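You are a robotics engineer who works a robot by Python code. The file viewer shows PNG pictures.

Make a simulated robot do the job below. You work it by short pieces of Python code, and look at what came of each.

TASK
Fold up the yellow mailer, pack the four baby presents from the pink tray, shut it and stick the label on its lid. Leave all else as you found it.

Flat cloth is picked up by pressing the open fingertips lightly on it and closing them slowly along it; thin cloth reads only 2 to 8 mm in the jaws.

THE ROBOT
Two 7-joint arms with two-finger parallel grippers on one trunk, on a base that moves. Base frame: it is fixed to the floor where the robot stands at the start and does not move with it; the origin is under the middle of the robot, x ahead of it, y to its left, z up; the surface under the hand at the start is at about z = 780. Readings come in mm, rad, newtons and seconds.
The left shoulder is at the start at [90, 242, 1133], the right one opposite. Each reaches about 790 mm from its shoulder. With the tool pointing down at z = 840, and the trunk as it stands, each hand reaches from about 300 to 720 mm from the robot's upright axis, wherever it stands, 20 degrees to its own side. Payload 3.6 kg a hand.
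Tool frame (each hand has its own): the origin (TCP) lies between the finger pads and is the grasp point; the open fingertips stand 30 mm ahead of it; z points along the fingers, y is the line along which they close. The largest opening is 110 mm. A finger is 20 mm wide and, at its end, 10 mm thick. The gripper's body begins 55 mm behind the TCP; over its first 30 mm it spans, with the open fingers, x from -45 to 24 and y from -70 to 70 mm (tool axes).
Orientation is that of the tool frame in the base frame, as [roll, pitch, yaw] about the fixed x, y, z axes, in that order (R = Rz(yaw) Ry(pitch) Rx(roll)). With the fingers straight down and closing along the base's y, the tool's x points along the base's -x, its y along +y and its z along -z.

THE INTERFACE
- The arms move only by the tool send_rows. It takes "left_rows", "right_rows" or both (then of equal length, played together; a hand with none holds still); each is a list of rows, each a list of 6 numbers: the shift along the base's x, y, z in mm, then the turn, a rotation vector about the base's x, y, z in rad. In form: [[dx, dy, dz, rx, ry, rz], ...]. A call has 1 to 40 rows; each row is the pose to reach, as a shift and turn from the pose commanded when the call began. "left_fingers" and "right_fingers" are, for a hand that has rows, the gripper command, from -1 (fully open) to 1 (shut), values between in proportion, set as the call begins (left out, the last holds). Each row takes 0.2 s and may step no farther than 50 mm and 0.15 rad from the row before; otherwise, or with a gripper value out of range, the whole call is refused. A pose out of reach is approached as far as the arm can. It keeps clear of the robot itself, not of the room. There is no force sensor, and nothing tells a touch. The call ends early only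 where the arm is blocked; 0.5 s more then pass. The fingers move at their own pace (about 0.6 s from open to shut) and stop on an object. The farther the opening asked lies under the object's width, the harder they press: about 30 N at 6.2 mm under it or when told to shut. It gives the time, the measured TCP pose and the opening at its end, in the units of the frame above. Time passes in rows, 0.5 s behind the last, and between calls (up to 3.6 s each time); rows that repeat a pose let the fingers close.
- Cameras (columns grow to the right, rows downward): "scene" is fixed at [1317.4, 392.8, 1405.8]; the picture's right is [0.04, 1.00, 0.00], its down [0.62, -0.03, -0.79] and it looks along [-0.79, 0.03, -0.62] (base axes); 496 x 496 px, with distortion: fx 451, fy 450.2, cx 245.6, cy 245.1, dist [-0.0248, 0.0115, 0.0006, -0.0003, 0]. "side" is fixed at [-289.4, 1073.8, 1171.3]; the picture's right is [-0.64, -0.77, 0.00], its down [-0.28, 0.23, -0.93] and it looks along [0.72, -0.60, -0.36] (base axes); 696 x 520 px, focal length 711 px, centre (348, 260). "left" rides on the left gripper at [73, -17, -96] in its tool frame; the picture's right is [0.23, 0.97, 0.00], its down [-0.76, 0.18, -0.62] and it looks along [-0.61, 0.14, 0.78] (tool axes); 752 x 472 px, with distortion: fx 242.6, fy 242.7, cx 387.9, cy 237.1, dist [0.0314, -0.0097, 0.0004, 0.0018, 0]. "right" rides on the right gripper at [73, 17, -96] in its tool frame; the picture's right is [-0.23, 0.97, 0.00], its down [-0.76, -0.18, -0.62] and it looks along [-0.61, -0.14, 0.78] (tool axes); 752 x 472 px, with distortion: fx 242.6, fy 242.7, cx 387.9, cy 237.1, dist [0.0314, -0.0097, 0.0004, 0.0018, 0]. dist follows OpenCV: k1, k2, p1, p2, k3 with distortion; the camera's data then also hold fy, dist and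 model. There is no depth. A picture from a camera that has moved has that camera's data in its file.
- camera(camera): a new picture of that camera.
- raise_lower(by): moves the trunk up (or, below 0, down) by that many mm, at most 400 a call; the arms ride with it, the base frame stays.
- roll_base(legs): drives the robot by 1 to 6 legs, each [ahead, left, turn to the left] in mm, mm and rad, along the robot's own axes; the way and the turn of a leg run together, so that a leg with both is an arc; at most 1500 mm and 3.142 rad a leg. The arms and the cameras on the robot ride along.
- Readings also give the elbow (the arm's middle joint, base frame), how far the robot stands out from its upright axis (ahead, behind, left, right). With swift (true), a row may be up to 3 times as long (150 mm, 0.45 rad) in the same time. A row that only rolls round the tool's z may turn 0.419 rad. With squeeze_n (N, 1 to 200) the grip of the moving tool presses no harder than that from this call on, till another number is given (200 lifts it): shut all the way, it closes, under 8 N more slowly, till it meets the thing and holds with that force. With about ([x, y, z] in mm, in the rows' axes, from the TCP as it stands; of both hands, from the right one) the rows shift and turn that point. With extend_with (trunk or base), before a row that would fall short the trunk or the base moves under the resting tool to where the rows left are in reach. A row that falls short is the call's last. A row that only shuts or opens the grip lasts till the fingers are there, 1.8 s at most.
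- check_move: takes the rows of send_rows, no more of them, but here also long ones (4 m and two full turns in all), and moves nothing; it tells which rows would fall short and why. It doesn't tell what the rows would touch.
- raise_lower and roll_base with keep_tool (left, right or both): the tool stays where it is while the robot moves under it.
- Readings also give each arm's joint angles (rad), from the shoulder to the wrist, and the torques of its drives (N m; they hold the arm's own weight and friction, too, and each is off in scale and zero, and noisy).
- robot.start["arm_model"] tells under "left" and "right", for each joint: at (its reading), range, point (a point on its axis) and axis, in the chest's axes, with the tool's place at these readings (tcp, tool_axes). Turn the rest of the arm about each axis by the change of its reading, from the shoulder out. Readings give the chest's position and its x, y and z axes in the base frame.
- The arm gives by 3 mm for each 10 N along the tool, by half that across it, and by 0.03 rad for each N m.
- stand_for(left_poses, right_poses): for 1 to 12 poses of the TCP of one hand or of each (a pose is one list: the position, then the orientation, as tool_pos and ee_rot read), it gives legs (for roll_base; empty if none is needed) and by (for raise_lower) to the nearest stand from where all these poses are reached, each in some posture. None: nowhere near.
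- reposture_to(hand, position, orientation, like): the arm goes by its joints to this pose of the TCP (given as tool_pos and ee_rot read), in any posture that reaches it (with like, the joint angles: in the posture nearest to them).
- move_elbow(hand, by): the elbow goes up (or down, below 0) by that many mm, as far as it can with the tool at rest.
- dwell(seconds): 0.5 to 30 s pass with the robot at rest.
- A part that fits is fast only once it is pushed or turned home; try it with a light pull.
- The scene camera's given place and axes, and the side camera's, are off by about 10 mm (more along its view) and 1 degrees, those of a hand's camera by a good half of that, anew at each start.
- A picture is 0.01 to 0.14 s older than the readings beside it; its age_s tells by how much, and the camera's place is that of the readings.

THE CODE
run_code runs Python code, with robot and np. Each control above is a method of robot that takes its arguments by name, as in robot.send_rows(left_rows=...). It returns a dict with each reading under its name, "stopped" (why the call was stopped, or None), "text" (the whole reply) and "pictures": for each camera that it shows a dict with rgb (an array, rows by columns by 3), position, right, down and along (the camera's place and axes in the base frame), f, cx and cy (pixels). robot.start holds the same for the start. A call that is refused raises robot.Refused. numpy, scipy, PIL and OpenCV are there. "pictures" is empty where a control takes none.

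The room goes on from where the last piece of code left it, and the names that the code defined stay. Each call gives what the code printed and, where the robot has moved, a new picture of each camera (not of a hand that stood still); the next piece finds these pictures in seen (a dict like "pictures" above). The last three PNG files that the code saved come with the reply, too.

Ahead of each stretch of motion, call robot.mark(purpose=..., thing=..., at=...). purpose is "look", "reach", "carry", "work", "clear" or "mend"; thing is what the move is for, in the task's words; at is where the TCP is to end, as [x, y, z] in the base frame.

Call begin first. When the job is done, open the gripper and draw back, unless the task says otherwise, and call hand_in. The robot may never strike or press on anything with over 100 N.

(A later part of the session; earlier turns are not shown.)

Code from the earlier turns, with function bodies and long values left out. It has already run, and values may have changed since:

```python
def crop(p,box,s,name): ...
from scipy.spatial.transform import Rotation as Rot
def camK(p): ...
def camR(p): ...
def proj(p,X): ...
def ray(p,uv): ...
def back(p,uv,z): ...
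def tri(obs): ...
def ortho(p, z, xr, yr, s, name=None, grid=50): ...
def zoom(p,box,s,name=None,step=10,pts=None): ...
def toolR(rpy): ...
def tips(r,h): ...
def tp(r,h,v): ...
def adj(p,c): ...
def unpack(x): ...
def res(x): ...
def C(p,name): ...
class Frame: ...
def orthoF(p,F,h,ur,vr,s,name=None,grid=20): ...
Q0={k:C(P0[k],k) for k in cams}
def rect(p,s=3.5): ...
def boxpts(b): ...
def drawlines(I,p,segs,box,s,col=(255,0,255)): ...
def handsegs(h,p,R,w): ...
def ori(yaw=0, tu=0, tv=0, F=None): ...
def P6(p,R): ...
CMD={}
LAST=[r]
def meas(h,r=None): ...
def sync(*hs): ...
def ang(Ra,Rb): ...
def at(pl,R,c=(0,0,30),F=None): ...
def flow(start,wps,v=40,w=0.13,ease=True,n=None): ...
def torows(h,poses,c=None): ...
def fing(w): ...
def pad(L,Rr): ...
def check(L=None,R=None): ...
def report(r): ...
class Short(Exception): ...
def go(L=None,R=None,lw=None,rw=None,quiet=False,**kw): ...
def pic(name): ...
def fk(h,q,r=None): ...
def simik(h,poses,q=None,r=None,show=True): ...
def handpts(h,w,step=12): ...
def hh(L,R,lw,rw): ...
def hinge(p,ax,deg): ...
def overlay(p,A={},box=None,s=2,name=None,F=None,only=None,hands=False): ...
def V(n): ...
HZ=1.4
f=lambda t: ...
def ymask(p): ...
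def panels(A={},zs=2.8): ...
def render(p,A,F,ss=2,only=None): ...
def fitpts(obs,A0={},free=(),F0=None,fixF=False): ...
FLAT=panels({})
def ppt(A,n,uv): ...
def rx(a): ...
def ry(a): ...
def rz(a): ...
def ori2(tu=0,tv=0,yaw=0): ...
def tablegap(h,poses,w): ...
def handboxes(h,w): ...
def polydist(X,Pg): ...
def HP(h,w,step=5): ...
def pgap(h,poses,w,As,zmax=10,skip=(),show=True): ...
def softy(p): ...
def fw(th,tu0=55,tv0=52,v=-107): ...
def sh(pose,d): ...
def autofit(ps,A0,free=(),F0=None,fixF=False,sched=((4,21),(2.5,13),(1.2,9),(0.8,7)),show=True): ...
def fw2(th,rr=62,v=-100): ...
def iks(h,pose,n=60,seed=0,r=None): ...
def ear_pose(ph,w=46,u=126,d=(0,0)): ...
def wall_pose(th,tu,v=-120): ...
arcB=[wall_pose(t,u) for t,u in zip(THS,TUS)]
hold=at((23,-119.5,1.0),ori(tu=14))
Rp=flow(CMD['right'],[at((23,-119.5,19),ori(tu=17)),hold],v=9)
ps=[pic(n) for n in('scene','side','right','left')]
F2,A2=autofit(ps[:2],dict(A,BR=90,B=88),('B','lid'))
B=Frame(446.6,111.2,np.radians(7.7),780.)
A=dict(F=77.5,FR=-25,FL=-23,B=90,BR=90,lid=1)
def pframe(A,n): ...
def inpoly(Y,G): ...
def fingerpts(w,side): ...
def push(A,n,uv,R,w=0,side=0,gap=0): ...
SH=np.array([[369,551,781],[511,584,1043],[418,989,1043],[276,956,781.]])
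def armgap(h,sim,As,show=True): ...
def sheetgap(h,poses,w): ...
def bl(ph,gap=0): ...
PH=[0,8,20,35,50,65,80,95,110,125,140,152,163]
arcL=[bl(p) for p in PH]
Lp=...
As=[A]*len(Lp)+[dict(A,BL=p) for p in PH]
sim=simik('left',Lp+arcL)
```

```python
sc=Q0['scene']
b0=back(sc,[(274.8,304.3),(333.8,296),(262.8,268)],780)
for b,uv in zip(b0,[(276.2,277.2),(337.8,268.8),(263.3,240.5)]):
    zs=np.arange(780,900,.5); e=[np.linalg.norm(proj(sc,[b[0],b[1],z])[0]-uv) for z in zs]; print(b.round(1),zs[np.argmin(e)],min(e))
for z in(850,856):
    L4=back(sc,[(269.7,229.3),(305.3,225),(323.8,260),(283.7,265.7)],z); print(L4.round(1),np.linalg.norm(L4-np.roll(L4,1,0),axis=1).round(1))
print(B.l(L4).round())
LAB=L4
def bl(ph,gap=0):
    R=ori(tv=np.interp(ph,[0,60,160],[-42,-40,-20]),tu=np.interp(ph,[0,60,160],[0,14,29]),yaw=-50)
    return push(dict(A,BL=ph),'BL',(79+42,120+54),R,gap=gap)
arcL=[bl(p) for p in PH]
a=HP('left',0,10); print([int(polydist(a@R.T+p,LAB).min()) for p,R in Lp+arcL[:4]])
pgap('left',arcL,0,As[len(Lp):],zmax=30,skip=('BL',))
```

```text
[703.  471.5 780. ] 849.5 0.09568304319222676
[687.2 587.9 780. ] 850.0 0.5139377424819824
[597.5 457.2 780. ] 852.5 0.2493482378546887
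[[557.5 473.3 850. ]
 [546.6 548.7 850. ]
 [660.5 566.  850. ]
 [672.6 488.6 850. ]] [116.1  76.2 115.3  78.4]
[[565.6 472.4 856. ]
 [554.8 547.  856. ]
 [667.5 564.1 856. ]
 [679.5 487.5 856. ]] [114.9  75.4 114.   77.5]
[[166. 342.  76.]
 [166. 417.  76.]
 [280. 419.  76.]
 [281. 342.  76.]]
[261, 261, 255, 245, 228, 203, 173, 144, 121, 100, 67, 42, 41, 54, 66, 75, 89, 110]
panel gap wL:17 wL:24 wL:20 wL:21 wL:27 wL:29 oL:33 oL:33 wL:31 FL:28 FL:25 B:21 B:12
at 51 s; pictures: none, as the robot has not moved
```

```python
go(R=[(CMD['right'][0]+np.array([0,0,-3.]),CMD['right'][1])],rw=0,squeeze_n=30,quiet=True)
robot.mark(purpose='reach',thing='yellow mailer: left back ear',at=list(Lp[-1][0]))
r=go(Lp,lw=0)
robot.mark(purpose='work',thing='yellow mailer: crease left back ear',at=list(arcL[-1][0]))
r=go(arcL)
ps=[pic(n) for n in('scene','side','right','left')]
A2=dict(A,BL=160)
overlay(ps[2],A2,(0,0,752,370),2,'a.png'); overlay(ps[3],A2,(0,0,752,370),2,'b.png'); overlay(ps[1],A2,(330,30,630,300),4,'c.png',hands=True)
```

```text
left tip [100.5 183.9  44.2] err [-2.6  0.9  0.2] [ 0.    -0.004 -0.003] w 0.0 elbow [229.1, 510.6, 908.1] q [0.836, 0.307, -0.379, 1.436, 1.794, -1.944, 0.293] tq [14.05, 0.91, 3.1, 5.05, 0.43, 0.45, 0.04]
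right tip [  23.9 -120.6    5.5] err [ 0.5 -1.2  7.4] [-0.001 -0.019 -0.003] w 2.4 elbow [243.6, -221.3, 920.2] q [0.763, 0.609, -0.716, 1.937, 1.41, -2.129, 1.478] tq [5.98, 2.88, 2.84, 0.63, 0.3, 0.12, 0.01]
t 54.7 stopped None chest [32.0, 170.7, 1137.1]
left tip [50.8 72.8 47.1] err [-2.   1.3  3.7] [0.001 0.001 0.002] w 0.0 elbow [198.5, 419.2, 866.3] q [0.667, 0.047, -0.735, 1.887, 0.827, -1.969, 0.766] tq [10.66, -5.08, 1.7, 5.28, -0.22, 0.42, -0.08]
right tip [  24.1 -120.6    5.5] err [ 0.7 -1.2  7.4] [-0.001 -0.019 -0.001] w 2.4 elbow [245.3, -219.1, 919.0] q [0.764, 0.609, -0.716, 1.937, 1.412, -2.129, 1.475] tq [5.51, 2.63, 2.6, 0.36, 0.43, 0.33, 0.03]
t 57.6 stopped None chest [32.0, 170.5, 1137.0]
at 58 s; pictures: scene, left, side, a.png, b.png, c.png
```

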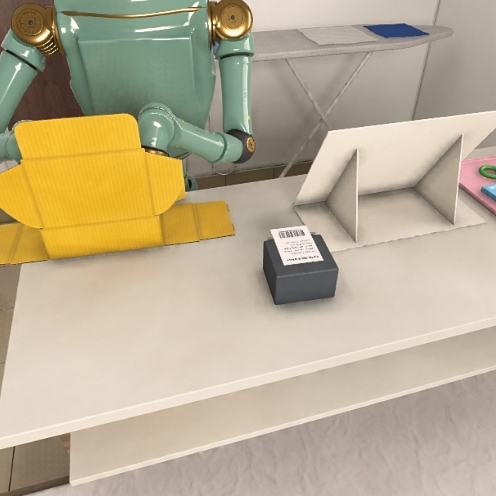

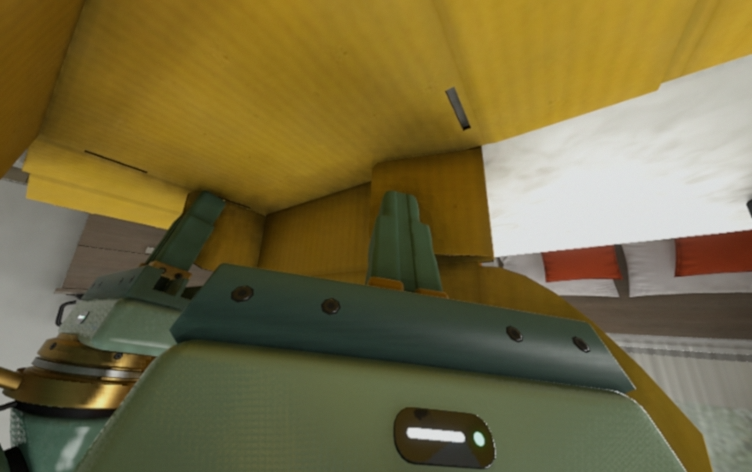

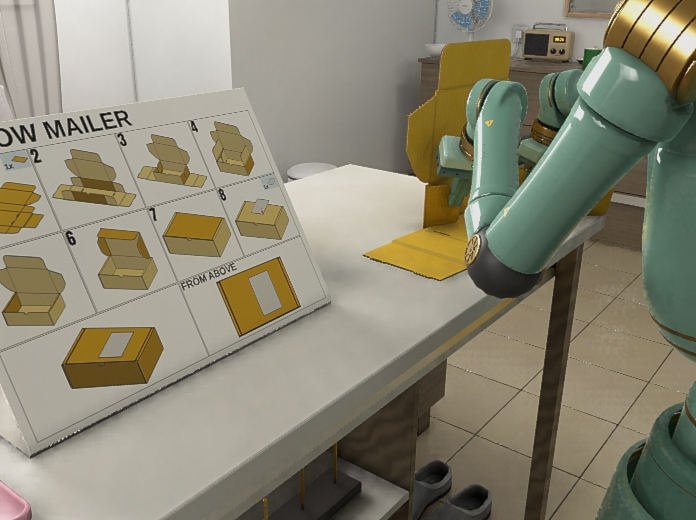

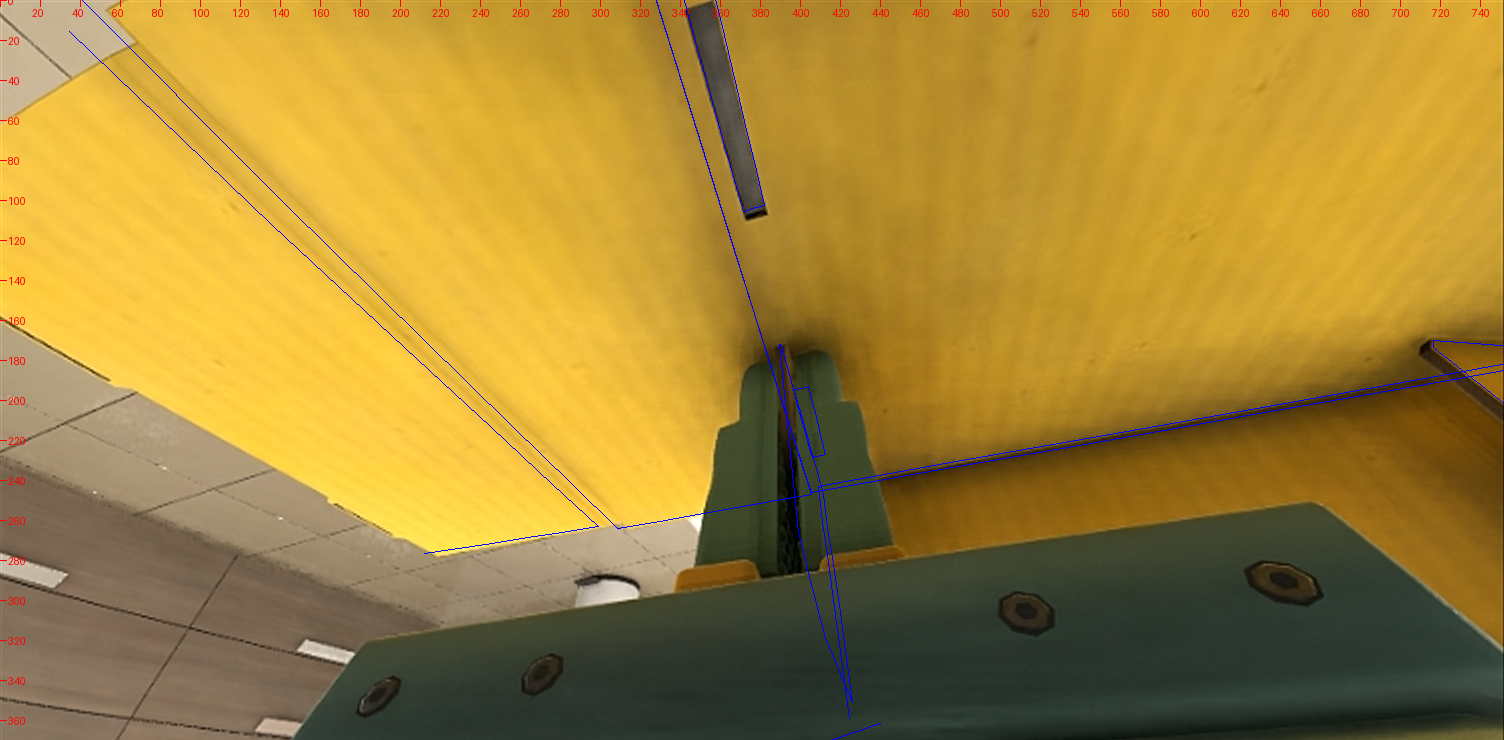

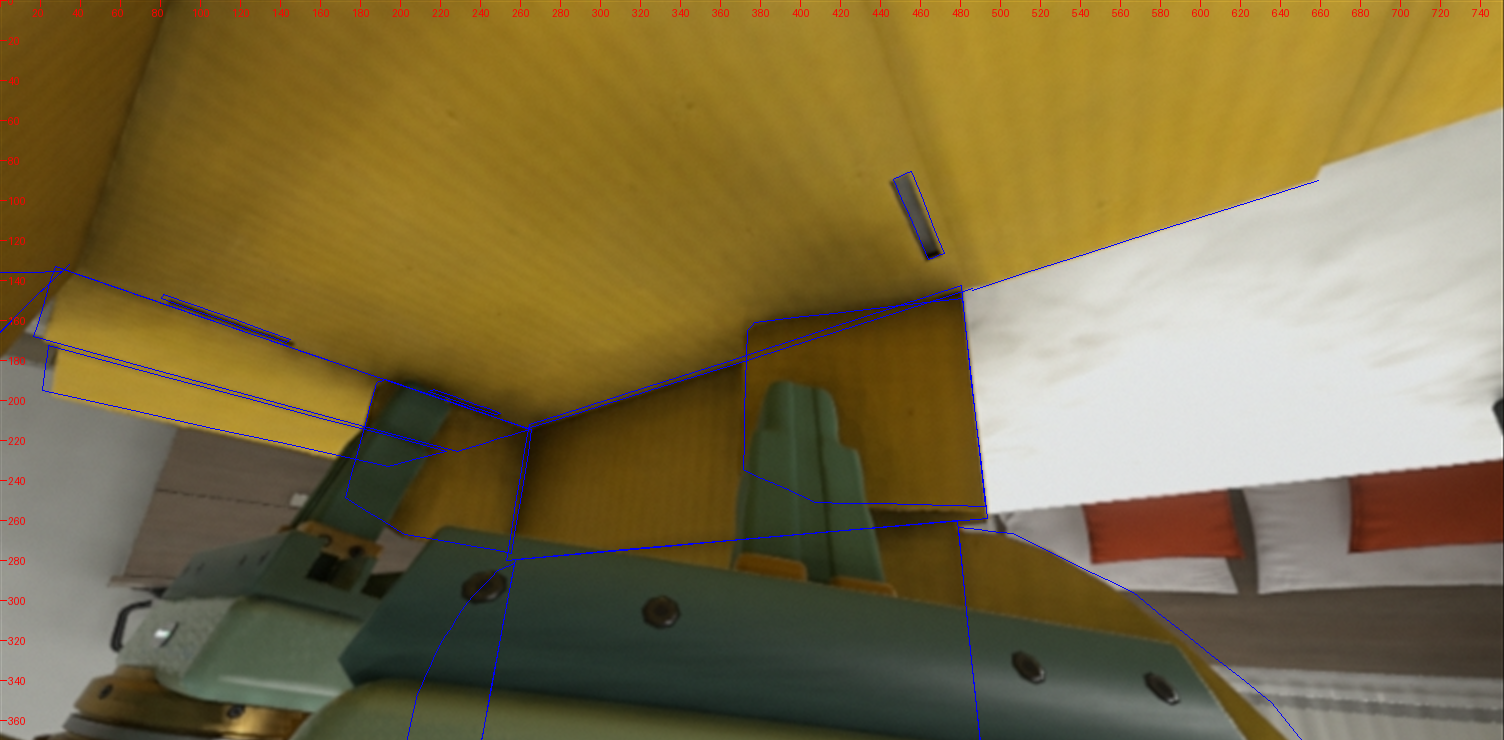

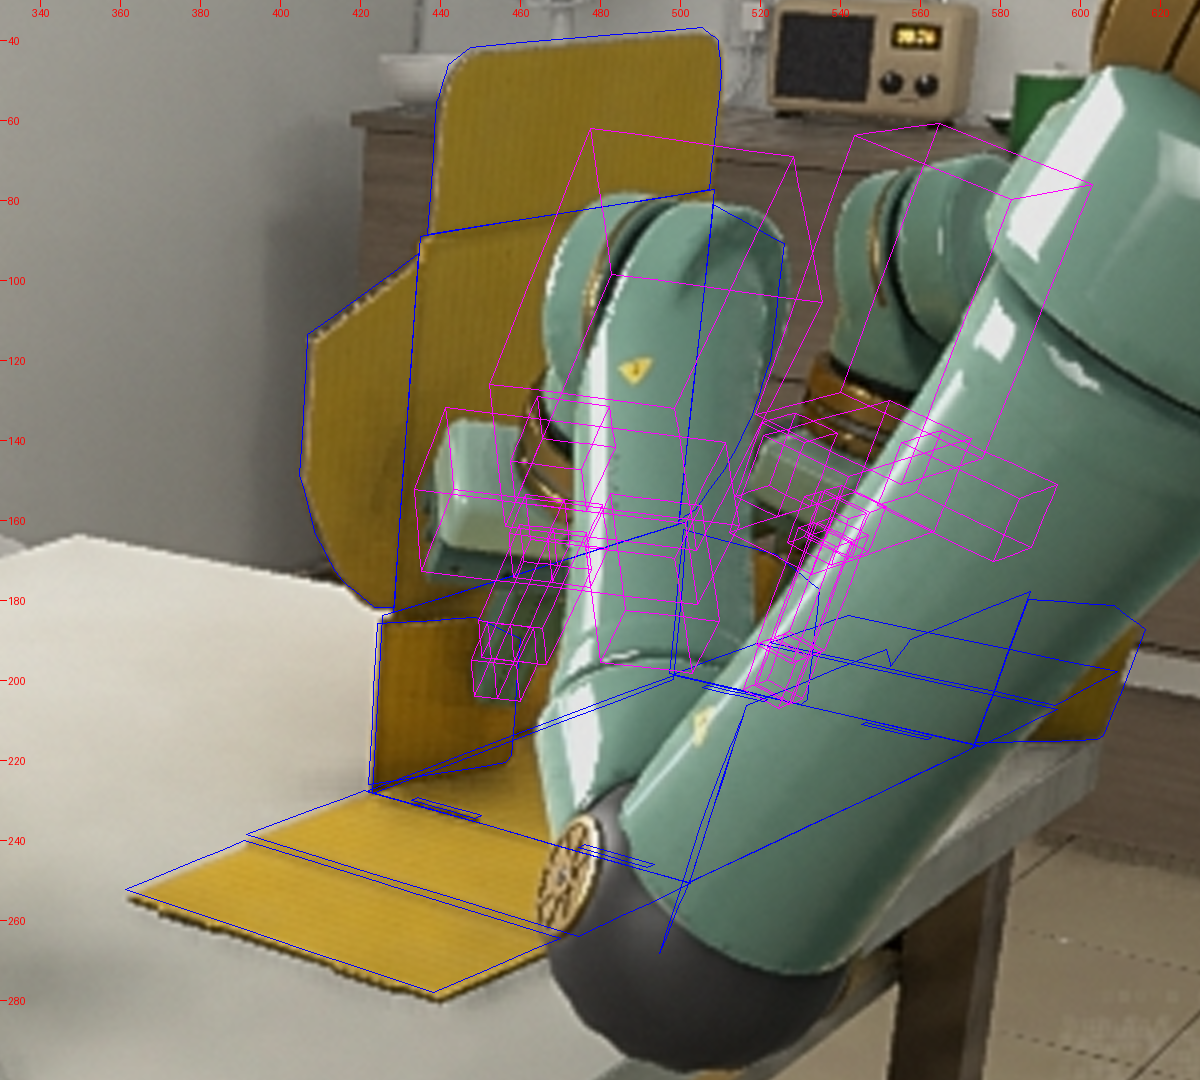

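```python
robot.mark(purpose='clear',thing='left elbow, away from the table',at=list(CMD['left'][0]))
r=robot.move_elbow(hand='left',by=170); LAST[0]=r; report(r)
A['BL']=80
def fl(ph,w=78,gap=0):
    Fw=np.interp(ph,[-23,0,40,100,135],[78,85,86,82,79])
    return push(dict(A,FL=ph,F=Fw),'FL',(-79-40,120+52),ori(yaw=-90),w=w,side=1,gap=gap)
PH=[-23,-12,5,25,45,65,85,103,120,135]
arcL=[fl(p) for p in PH]; sq=at((-72.4,70,42),ori(yaw=-90))
for p in arcL: print(B.l(p[0]+30*p[1][:,2]).round(),end=' ')
s0=fl(-23,gap=12)
Lp=flow(CMD['left'],[at((18,68,62),ori(tu=22,tv=-16,yaw=-56)),at((-35,100,100),ori(tu=10,tv=-7,yaw=-74)),(s0[0]+B.R@np.array([10,-10,60]),s0[1]),s0],v=38)
As=[A]*len(Lp)+[dict(A,FL=p) for p in PH]
sim=simik('left',Lp+arcL+[sq]); check(L=Lp+arcL+[sq]); armgap('left',sim,As); pgap('left',Lp,[0,0,0,30,60]+[78]*50,As,zmax=30,skip=('base',)); pgap('left',arcL,78,As[len(Lp):],zmax=30,skip=('FL',)); hh(Lp+arcL+[sq],None,78,3)
```

```text
left tip [50.6 72.5 46.7] err [-2.3  1.   3.2] [-0.003 -0.002  0.002] w 0.0 elbow [313.5, 522.5, 1036.3] q [1.443, 0.379, -1.632, 1.885, 1.086, -1.438, 1.351] tq [14.1, -0.46, 6.94, 1.15, -0.56, -0.1, -0.07]
right tip [  24.1 -120.4    5.5] err [ 0.8 -1.   7.4] [ 0.001 -0.019 -0.003] w 2.4 elbow [240.0, -219.3, 920.7] q [0.763, 0.607, -0.716, 1.934, 1.408, -2.128, 1.475] tq [5.27, 3.15, 2.22, 0.22, 0.39, 0.04, 0.07]
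t 59.1 stopped None chest [31.7, 170.5, 1137.6]
[-167.  160.   33.] [-154.  167.   37.] [-135.  173.   40.] [-117.  174.   42.] [-99. 167.  43.] [-85. 155.  45.] [-76. 136.  47.] [-75. 120.  49.] [-79. 104.  49.] [-86.  91.  49.] left maxerr 0.3 0.0 margin [1.21 0.56 0.73 0.17 0.88 1.11 1.7 ] qend [ 1.62  0.16 -1.71  1.79  1.92 -1.73  0.68]
every row is in reach
arm gap wL:61 lid:68 lid:73 lid:77 tuck:80 tuck:86 tuck:105 F:135 F:141 F:144 F:138 FL:118 FL:95 FL:92 FL:92 FL:91 FL:89 FL:86 FL:85 FL:85 FL:85 FL:87 F:87 FL:80
panel gap wL:23 lid:31 lid:38 BL:34 BL:29 F:22 F:15 F:41 F:20 FL:23 FL:17 FL:13 FL:10
panel gap F:34 F:36 oL:38 oL:39 oL:40 F:36 F:19 F:17 F:20 F:28
hand gap [ 95  93  96 106 121 140 152 170 188 199 203 203 205 207 211 210 204 192 177 157 141 127 116  92]
at 59 s; pictures: scene, side
```

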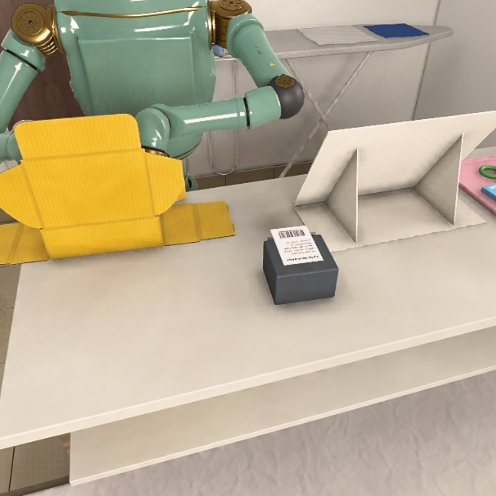

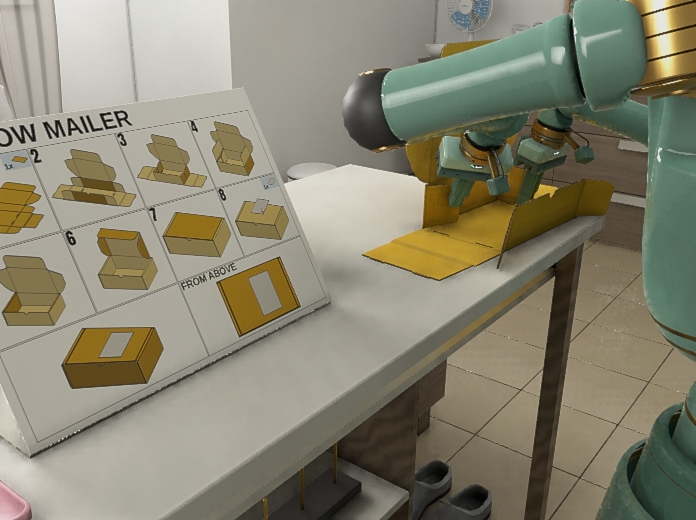

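```python
robot.mark(purpose='reach',thing='yellow mailer: left front ear',at=list(s0[0]))
go(Lp[:5],quiet=True); go(Lp[5:],lw=78,quiet=True,squeeze_n=200) if False else None
```

```text
at 61 s; pictures: scene, left, side
```

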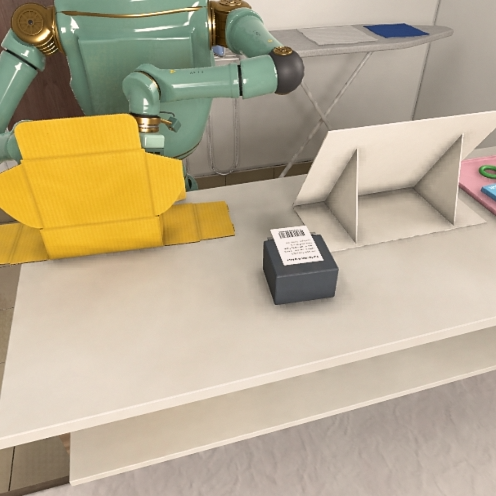

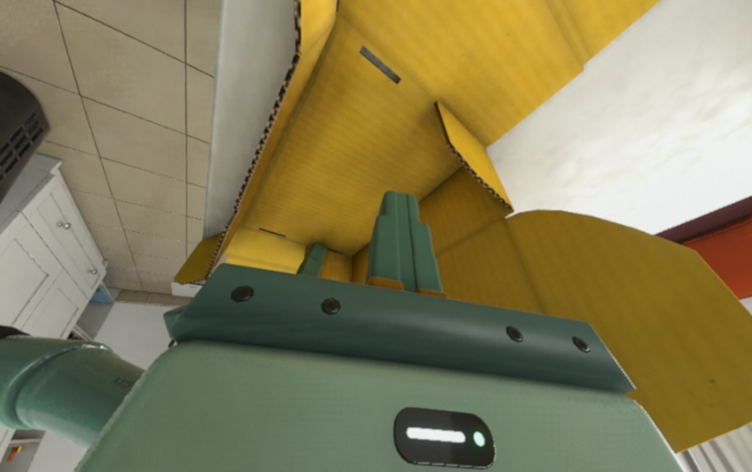

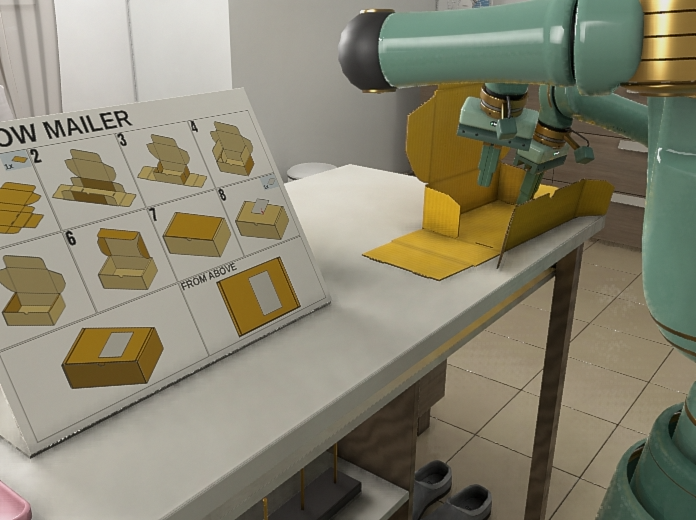

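```python
pl=V('left')
obs=[(pl,'BL',(85,194),(436,102)),(pl,'BL',(138,194),(447,146)),(pl,'BL',(153,120),(510,207)),(pl,'base',(-58,116.8),(361,49)),(pl,'base',(-25.5,116.8),(398.5,81))]
F1,A1=fitpts(obs,A,('BL',))
go(Lp[5:],lw=78,quiet=True)
robot.mark(purpose='work',thing='yellow mailer: crease left front ear',at=list(sq[0]))
r=go(arcL)
r=go(flow(CMD['left'],[sq],n=3),lw=17)
ps=[pic(n) for n in('scene','side','right','left')]
A2=dict(A,FL=165,F=88)
overlay(ps[3],A2,(0,0,752,370),2,'b.png'); overlay(ps[1],A2,(330,100,630,300),4,'c.png',hands=True)
```

```text
frame [448.4 111.6 780. ] 8.54 {'BL': np.float64(86.8)} res [-1.7  0.8  2.   0.   0.7  1.1 -1.  -0.6 -0.2  0. ]
left tip [-86.8  91.9  49.8] err [-0.9  0.8  0.6] [ 0.003 -0.003  0.002] w 78.0 elbow [339.2, 475.2, 1092.9] q [1.648, 0.218, -1.726, 1.913, 1.932, -1.737, 0.744] tq [12.66, -0.64, 6.9, 0.97, -0.14, 0.08, -0.11]
right tip [  22.9 -118.4    4.7] err [-0.4  0.9  6.6] [ 0.002 -0.018 -0.003] w 2.4 elbow [240.0, -219.3, 920.7] q [0.763, 0.606, -0.716, 1.932, 1.407, -2.126, 1.477] tq [5.21, 3.7, 2.16, 0.65, 0.26, -0.17, -0.02]
t 65.6 stopped None chest [32.4, 170.6, 1137.6]
left tip [-75.5  71.2  44.2] err [-3.3  1.1  2.2] [ 0.004 -0.006  0.004] w 17.1 elbow [342.9, 455.4, 1088.3] q [1.628, 0.159, -1.721, 1.808, 1.923, -1.733, 0.7] tq [12.96, -1.85, 7.1, 0.11, -0.18, 0.04, -0.05]
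right tip [  22.9 -118.4    4.7] err [-0.4  0.9  6.6] [ 0.002 -0.018 -0.003] w 2.4 elbow [240.0, -219.3, 920.7] q [0.763, 0.606, -0.716, 1.932, 1.407, -2.128, 1.477] tq [5.37, 3.3, 2.12, 0.35, 0.31, -0.23, -0.03]
t 66.7 stopped None chest [32.4, 170.6, 1137.6]
at 67 s; pictures: scene, left, side, b.png, c.png
```

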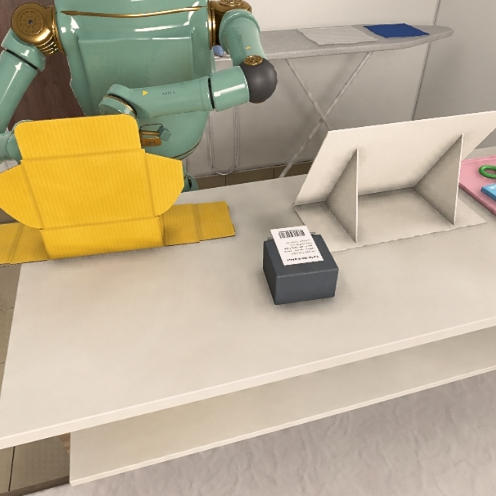

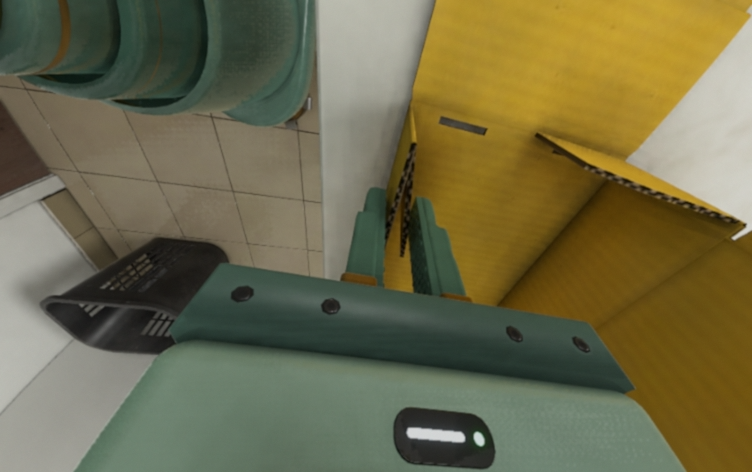

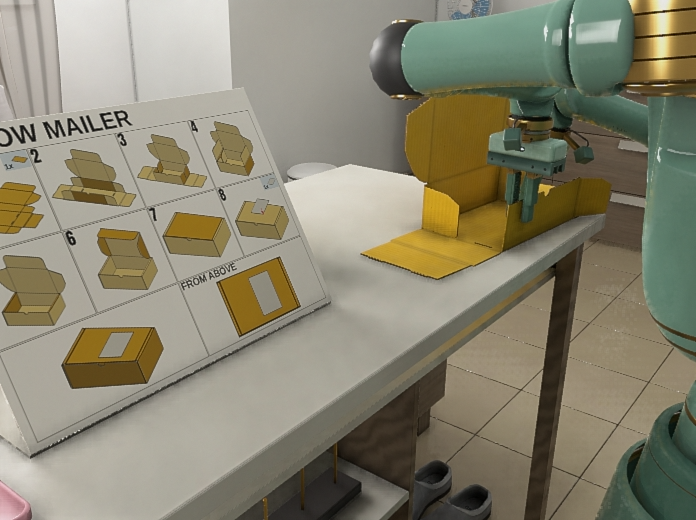

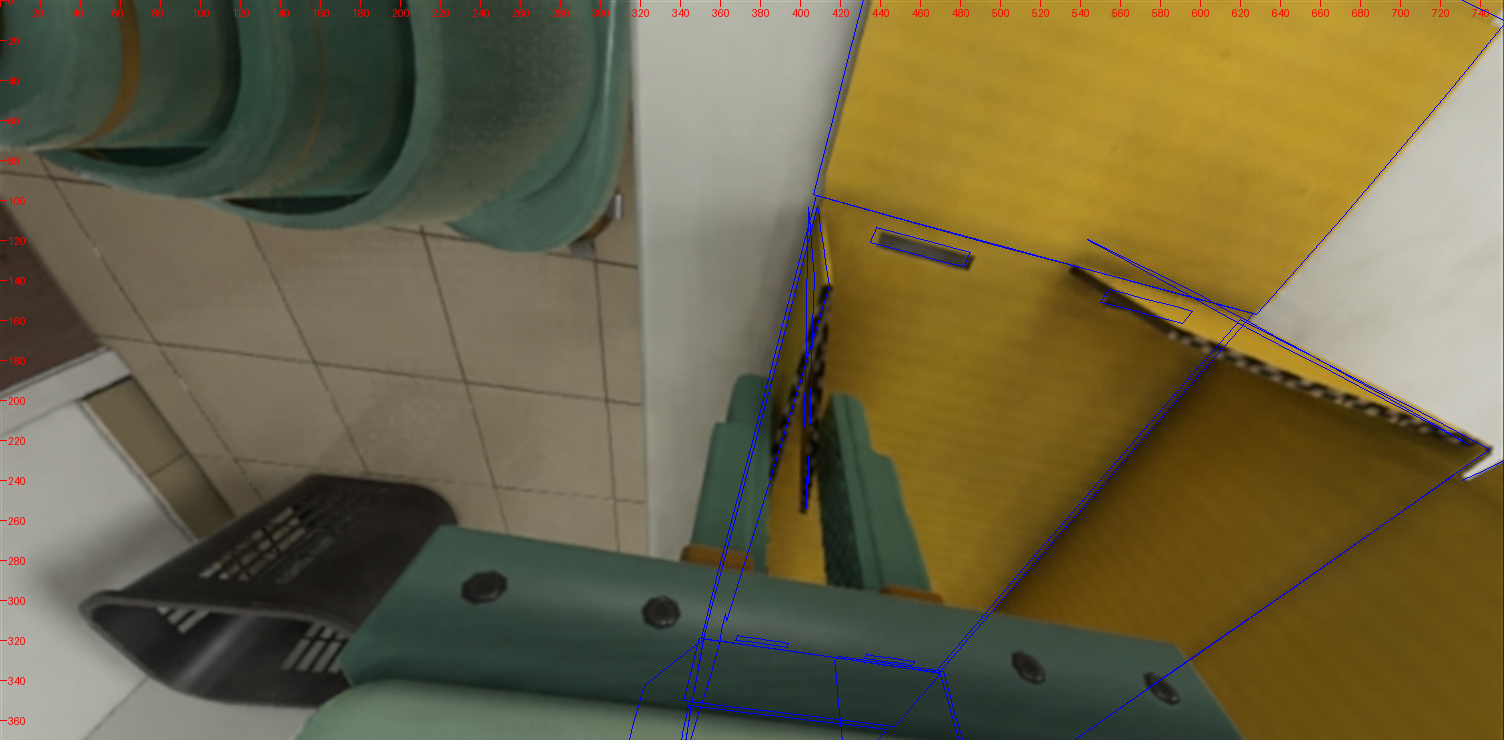

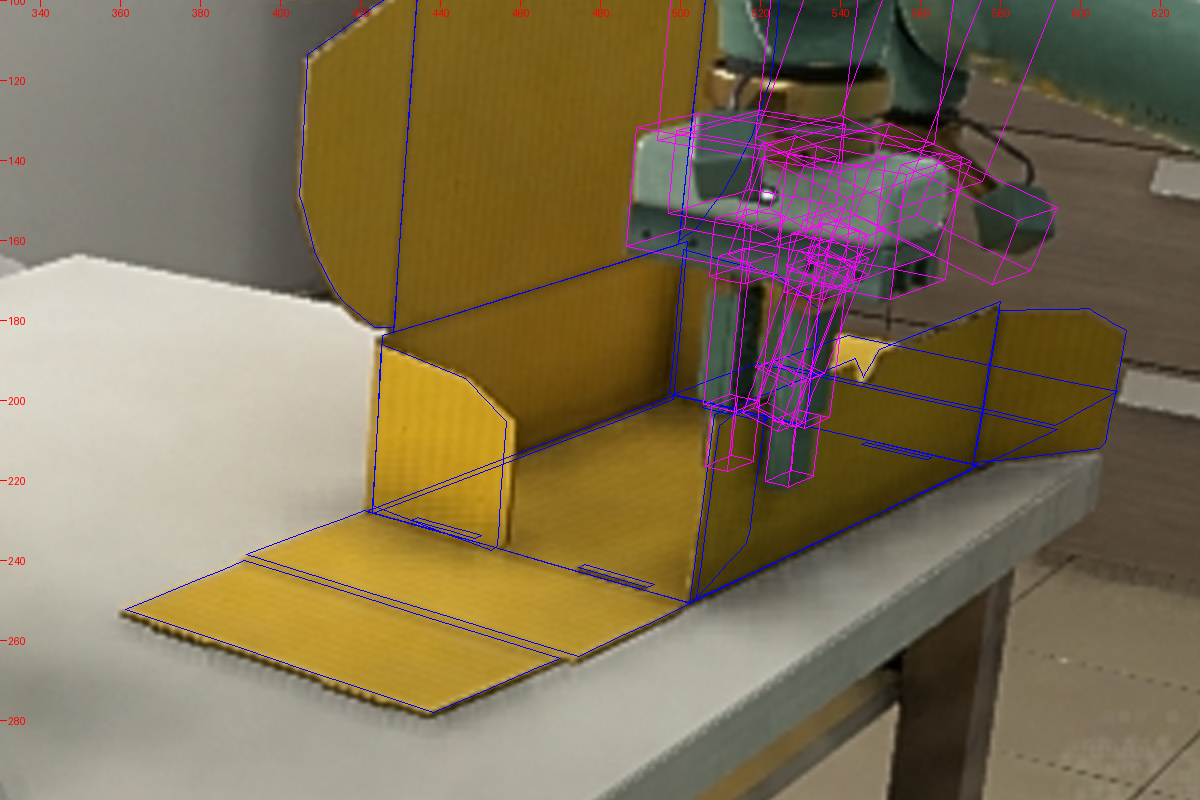

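```python
B=Frame(447.2,111.2,np.radians(7.9),780.); A=dict(F=78,FR=-25,FL=84,B=90,BR=90,BL=87,lid=1)
def sideori(sg,tau,tu): return ori(yaw=(-180 if sg>0 else 0),tv=-sg*tau,tu=tu)
def side1(sg,al,A,u=-8,w=70):
    n='L' if sg>0 else 'R'; A2=dict(A); A2['o'+n]=al
    R=sideori(sg,np.interp(al,[0,55,90],[55,55,62]),np.interp(al,[0,60,90],[20,16,14]))
    if al<55: return push(A2,'i'+n,(u,sg*np.interp(al,[0,25,55],[270,268,268-w/2-4])),R)
    return push(A2,'i'+n,(u,sg*268),R,w=w,side=1)
def side2(sg,psi,A,u=-8,w=70,gap=3.5):
    n='L' if sg>0 else 'R'; A2=dict(A); A2['o'+n]=90; A2['r'+n]=psi
    tau=np.interp(psi,[0,45,90,110,135],[62,41,17,8,0]); R=sideori(sg,tau,np.interp(psi,[0,180],[14,12]))
    uv=(u,sg*np.interp(psi,[0,90,180],[268,266,266]))
    for it in range(4):
        P=push(A2,'i'+n,uv,R,w=w,side=1)
        so=123-sg*B.l(P[0]+R@np.array([0,-w/2,30]))[1]
        if psi<=95: break
        w=min(w+so+HZ+gap*np.interp(psi,[150,180],[1,0]),110)
    return P,w,so
for psi in(0,30,60,80,95,110,125,140,155,170,180):
    P,w,so=side2(1,psi,A); print(psi,B.l(P[0]+30*P[1][:,2]).round(1),round(w,1),round(so,1))
AL=[10.5,14,20,28,37,46,55]; AL2=[64,73,82,90]; PS=[10,22,34,46,58,70,82,94]
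ph1=[side1(1,a,A) for a in AL]; ph1b=[side1(1,a,A) for a in AL2]; ph2=[side2(1,p,A)[0] for p in PS]
pre=sh(ph1[0],(-8,34,1))
Lp=flow(CMD['left'],[sh(CMD['left'],(0,0,50)),at((-55,150,112),ori(yaw=-112,tv=-12,tu=5)),at((-30,280,75),ori(yaw=-160,tv=-42,tu=17)),pre],v=42)
seq=Lp+ph1+ph1b+ph2+[side2(1,p,A)[0] for p in(110,125,140,155,170,180)]
As=[A]*len(Lp)+[dict(A,oL=a) for a in AL+AL2]+[dict(A,oL=90,rL=p) for p in PS+[110,125,140,155,170,180]]
sim=simik('left',seq); check(L=seq); armgap('left',sim,As); ws=[90]*4+[0]*(len(Lp)-4+len(AL))+[70]*12+[66,58,45,30,16,9]
pgap('left',seq,ws,As,zmax=-45); pgap('left',Lp,ws,As,zmax=30); tablegap('left',[pre]+ph1[:3],0); sheetgap('left',seq,0); hh(seq,None,70,3)
```

```text
0 [ -8.  146.3 112. ] 70 -39.8
30 [ -8.  121.4 110.6] 70 -21.8
60 [ -8.  103.8  97. ] 70 -10.2
80 [-8.  98.6 84.6] 70 -8.0
95 [-8.  98.1 74.2] 70 -8.9
110 [-8.  96.8 63.9] 62.7 -4.9
125 [-8.  99.5 52.6] 57.0 -4.9
140 [ -8.  103.8  41.7] 48.2 -4.9
155 [ -8.  109.3  31.6] 36.0 -4.3
170 [ -8.  115.5  24.8] 20.2 -2.6
180 [ -8.  120.   22.4] 8.8 -1.4
left maxerr 0.2 0.001 margin [1.19 0.57 0.65 0.15 0.65 1.08 0.08] qend [ 1.74  0.27 -1.92  1.84  1.66 -1.5  -0.97]
every row is in reach
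arm gap tuck:96 tuck:97 tuck:100 tuck:100 tuck:101 tuck:109 wL:115 wL:123 wL:134 wL:149 sheet:161 sheet:140 sheet:122 sheet:107 sheet:93 sheet:77 sheet:62 sheet:47 sheet:52 sheet:56 sheet:65 sheet:77 iL:78 iL:69 sheet:97 iL:108 iL:111 iL:114 wL:114 wL:105 wL:94 wL:86 wL:80 wL:77 wL:75 wL:74 wL:72 wL:71 lid:71 lid:70 iL:61 iL:55 FL:53
panel gap F:71 lid:87 lid:87 lid:84 wL:82 wL:78 wL:77 wL:81 wL:90 wL:104 wL:119 iL:131 iL:125 iL:121 iL:114 iL:104 iL:95 iL:88 iL:44 iL:45 iL:47 iL:45 iL:36 iL:27 iL:62 iL:58 iL:61 iL:64 iL:66 iL:68 wL:58 wL:42 wL:30 wL:26 wL:25 wL:24 wL:24 wL:24 lid:24 wL:23 iL:21 oL:14 oL:12
panel gap F:21 F:25 F:26 F:26 FL:27 FL:32 FL:41 FL:55 FL:73 FL:90 iL:86 iL:78 iL:70 iL:63 iL:50 iL:36 iL:24 iL:18
table gap [ 1  0 10 27]
sheet gap [324, 329, 321, 302, 273, 241, 216, 190, 162, 135, 110, 88, 69, 54, 40, 25, 11, 1, 21, 24, 30, 44, 64, 87, 68, 86, 106, 127, 138, 155, 178, 198, 216, 235, 253, 268, 280, 292, 295, 295, 288, 281, 276]
hand gap [ 98 106 113 131 157 180 198 217 237 256 273 289 302 312 320 327 333 339 305 303 298 288 269 246 268 249 229 207 187 175 162 149 137 128 122 118 116
 114 110 109 115 121 125]
at 67 s; pictures: scene, side
```

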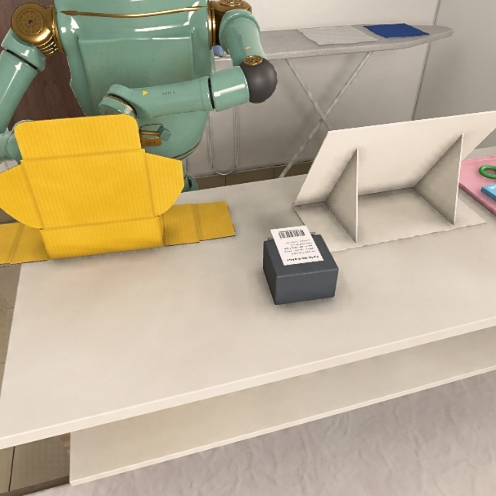

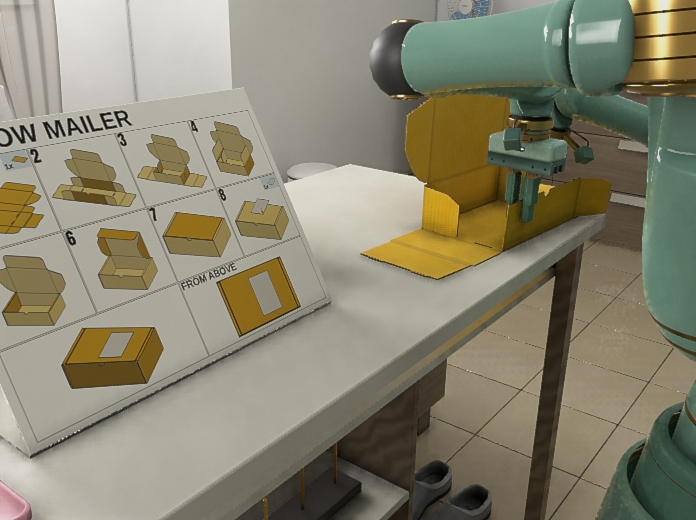

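```python
def sideori(sg,tau,tu): return ori(yaw=0,tv=-sg*tau,tu=tu)
def side1(sg,al,A,u=-6,w=0):
    n='L' if sg>0 else 'R'; A2=dict(A); A2['o'+n]=al
    R=sideori(sg,np.interp(al,[0,55,90],[55,55,62]),np.interp(al,[0,60,90],[14,10,6]))
    if w==0: return push(A2,'i'+n,(u,sg*np.interp(al,[0,20,45],[270,268,258])),R)
    return push(A2,'i'+n,(u,sg*268),R,w=w,side=-sg)
def side2(sg,psi,A,u=-6,w=70,gap=3.5):
    n='L' if sg>0 else 'R'; A2=dict(A); A2['o'+n]=90; A2['r'+n]=psi
    tau=np.interp(psi,[0,45,90,110,135],[62,41,17,8,0]); R=sideori(sg,tau,np.interp(psi,[0,90],[6,0]))
    uv=(u,sg*np.interp(psi,[0,90,180],[268,266,266]))
    for it in range(4):
        P=push(A2,'i'+n,uv,R,w=w,side=-sg)
        so=123-sg*B.l(P[0]+R@np.array([0,sg*w/2,30]))[1]
        if psi<=95: break
        w=min(w+so+HZ+gap*np.interp(psi,[150,180],[1,0]),110)
    return P,w,so
AL=[11.5,15,21,29,37,45]; AL2=[62,72,81,90]; PS=[10,22,34,46,58,70,82,94]
ph1=[side1(1,a,A) for a in AL]; ph1b=[side1(1,a,A,w=70) for a in AL2]; ph2=[side2(1,p,A)[0] for p in PS]
for p in ph1+ph1b: print(B.l(p[0]+30*p[1][:,2]).round(),end='')
pre=sh(ph1[0],(-5,32,1))
Lp=flow(CMD['left'],[sh(CMD['left'],(0,0,52)),at((-55,150,115),ori(yaw=-66,tv=-12,tu=3)),at((-25,280,75),ori(yaw=-18,tv=-42,tu=11)),pre],v=42,w=0.145)
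seq=Lp+ph1+ph1b+ph2+[side2(1,p,A)[0] for p in(110,125,140,155,170,180)]
As=[A]*len(Lp)+[dict(A,oL=a) for a in AL+AL2]+[dict(A,oL=90,rL=p) for p in PS+[110,125,140,155,170,180]]
sim=simik('left',seq); check(L=seq); armgap('left',sim,As); ws=[90]*4+[0]*(len(Lp)-4+len(AL))+[70]*12+[66,58,45,30,16,9]
pgap('left',seq,ws,As,zmax=-45); pgap('left',Lp,ws,As,zmax=30); tablegap('left',[pre]+ph1[:3],0); sheetgap('left',seq,0); hh(seq,None,70,3); print(len(Lp))
```

```text
[ -6. 269.  13.][ -6. 268.  23.][ -6. 263.  39.][ -6. 253.  59.][ -6. 240.  76.][ -6. 226.  89.][ -6. 218.  94.][ -6. 193. 104.][ -6. 170. 110.][ -6. 145. 112.]left maxerr 0.2 0.001 margin [1.06 0.57 0.51 0.29 0.46 1.08 1.14] qend [ 1.87  0.21 -2.06  1.67  1.99 -1.29  1.85]
every row is in reach
arm gap tuck:96 tuck:97 tuck:98 tuck:96 tuck:95 tuck:101 wL:106 wL:107 wL:114 wL:127 wL:144 sheet:127 sheet:110 sheet:97 sheet:83 sheet:69 sheet:55 sheet:42 sheet:31 sheet:39 sheet:43 sheet:52 sheet:65 sheet:79 iL:89 sheet:88 sheet:95 sheet:103 wL:98 wL:86 wL:72 wL:60 wL:51 wL:45 wL:41 wL:37 wL:34 wL:33 tuck:32 tuck:32 tuck:32 tuck:33 lid:33
panel gap F:70 lid:87 lid:86 lid:83 wL:81 wL:76 wL:73 wL:78 wL:89 wL:98 wL:114 wL:127 iL:136 iL:130 iL:124 iL:115 iL:106 iL:98 iL:91 iL:49 iL:50 iL:51 iL:50 iL:48 iL:47 iL:60 iL:63 iL:66 wL:58 wL:50 wL:44 wL:42 wL:41 wL:40 wL:39 wL:38 wL:37 lid:37 lid:37 iL:33 iL:24 oL:18 oL:16
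panel gap F:21 F:25 F:29 F:32 FL:29 FL:33 FL:42 FL:53 FL:68 FL:85 iL:89 iL:81 iL:73 iL:65 iL:57 iL:46 iL:34 iL:25 iL:18
table gap [ 5  4 13 30]
sheet gap [324, 330, 327, 314, 294, 273, 249, 219, 190, 163, 140, 117, 97, 82, 69, 55, 43, 32, 22, 40, 44, 52, 66, 82, 97, 96, 102, 105, 110, 128, 148, 169, 191, 215, 239, 261, 272, 288, 292, 292, 285, 279, 274]
hand gap [ 98 106 113 129 154 185 199 214 230 247 263 279 293 305 314 322 327 332 337 305 303 298 288 274 261 254 231 210 187 176 162 149 137 128 122 118 117
 114 110 109 115 121 125]
19
at 67 s; pictures: scene, side
```

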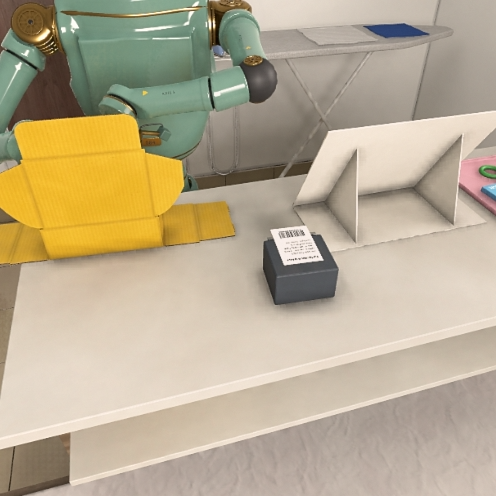

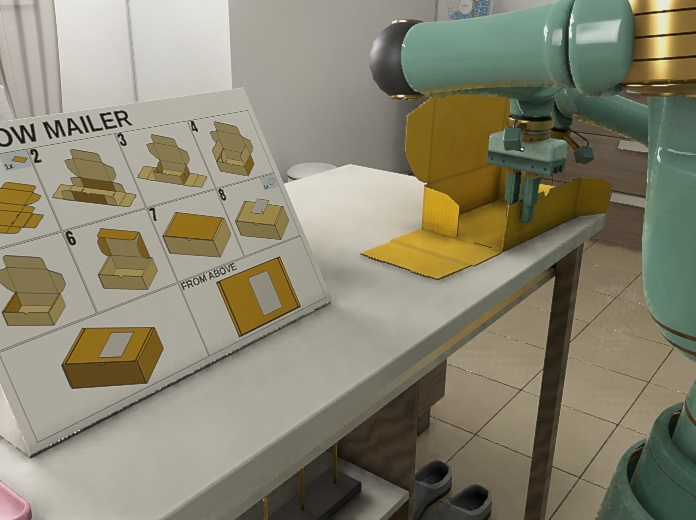

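```python
def rotabout(pose,pl,axis,deg):
    Dm=Rot.from_rotvec(B.R@np.array(axis,float)*np.radians(deg)).as_matrix(); c=B.w(pl); return (Dm@(pose[0]-c)+c,Dm@pose[1])
pre=sh(ph1[0],(-20,32,1))
Lp=flow(CMD['left'],[sh(CMD['left'],(0,0,52)),at((-55,150,115),ori(yaw=-66,tv=-12,tu=3)),at((-35,280,80),ori(yaw=-18,tv=-42,tu=11)),pre],v=44,w=0.148)
Rhold=CMD['right']
robot.mark(purpose='reach',thing='yellow mailer: left side wall',at=list(ph1[0][0]))
r=go([CMD['left']]+Lp[:3],lw=96,quiet=True); t0=r['clock']; print(r['left_width'])
r=go(Lp[3:6],lw=0,squeeze_n=20,quiet=True); print(r['clock']-t0,r['left_width'])
n=len(Lp)-6
Rp=[Rhold]*(n-4)+[rotabout(Rhold,(0,-123,0),(1,0,0),a) for a in(1.2,3,4.7,5.6)]
r=go(Lp[6:],Rp)
ps=[pic(n) for n in('scene','side','right','left')]
print(tri([(ps[0],proj(ps[0],B.w((0,0,0)))[0]),(ps[1],proj(ps[1],B.w((0,0,0)))[0])]))
overlay(ps[3],A,(0,0,752,370),2,'b.png'); overlay(ps[1],A,(330,100,630,320),4,'c.png',hands=True)
```

```text
95.6
1.2999999999999972 59.8
left tip [-27.2 302.6  16.3] err [-1.2  1.   2.4] [0.004 0.006 0.004] w 0.0 elbow [94.0, 711.9, 1055.8] q [0.953, 1.309, -1.384, 1.977, 2.365, -0.49, 0.175] tq [7.65, 7.18, 5.42, 2.3, 0.21, 0.03, 0.04]
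right tip [  21.6 -120.4    5.7] err [-0.7 -0.9  7.3] [-0.011 -0.017 -0.005] w 2.4 elbow [234.4, -225.3, 919.3] q [0.73, 0.632, -0.66, 1.932, 1.428, -2.037, 1.401] tq [4.29, 3.51, 1.6, 0.9, 0.3, -0.02, 0.12]
t 73.6 stopped None chest [32.7, 170.8, 1137.2]
(array([447.216, 111.223, 780.011]), [0.0, 0.0])
at 74 s; pictures: scene, right, left, side, b.png, c.png
```

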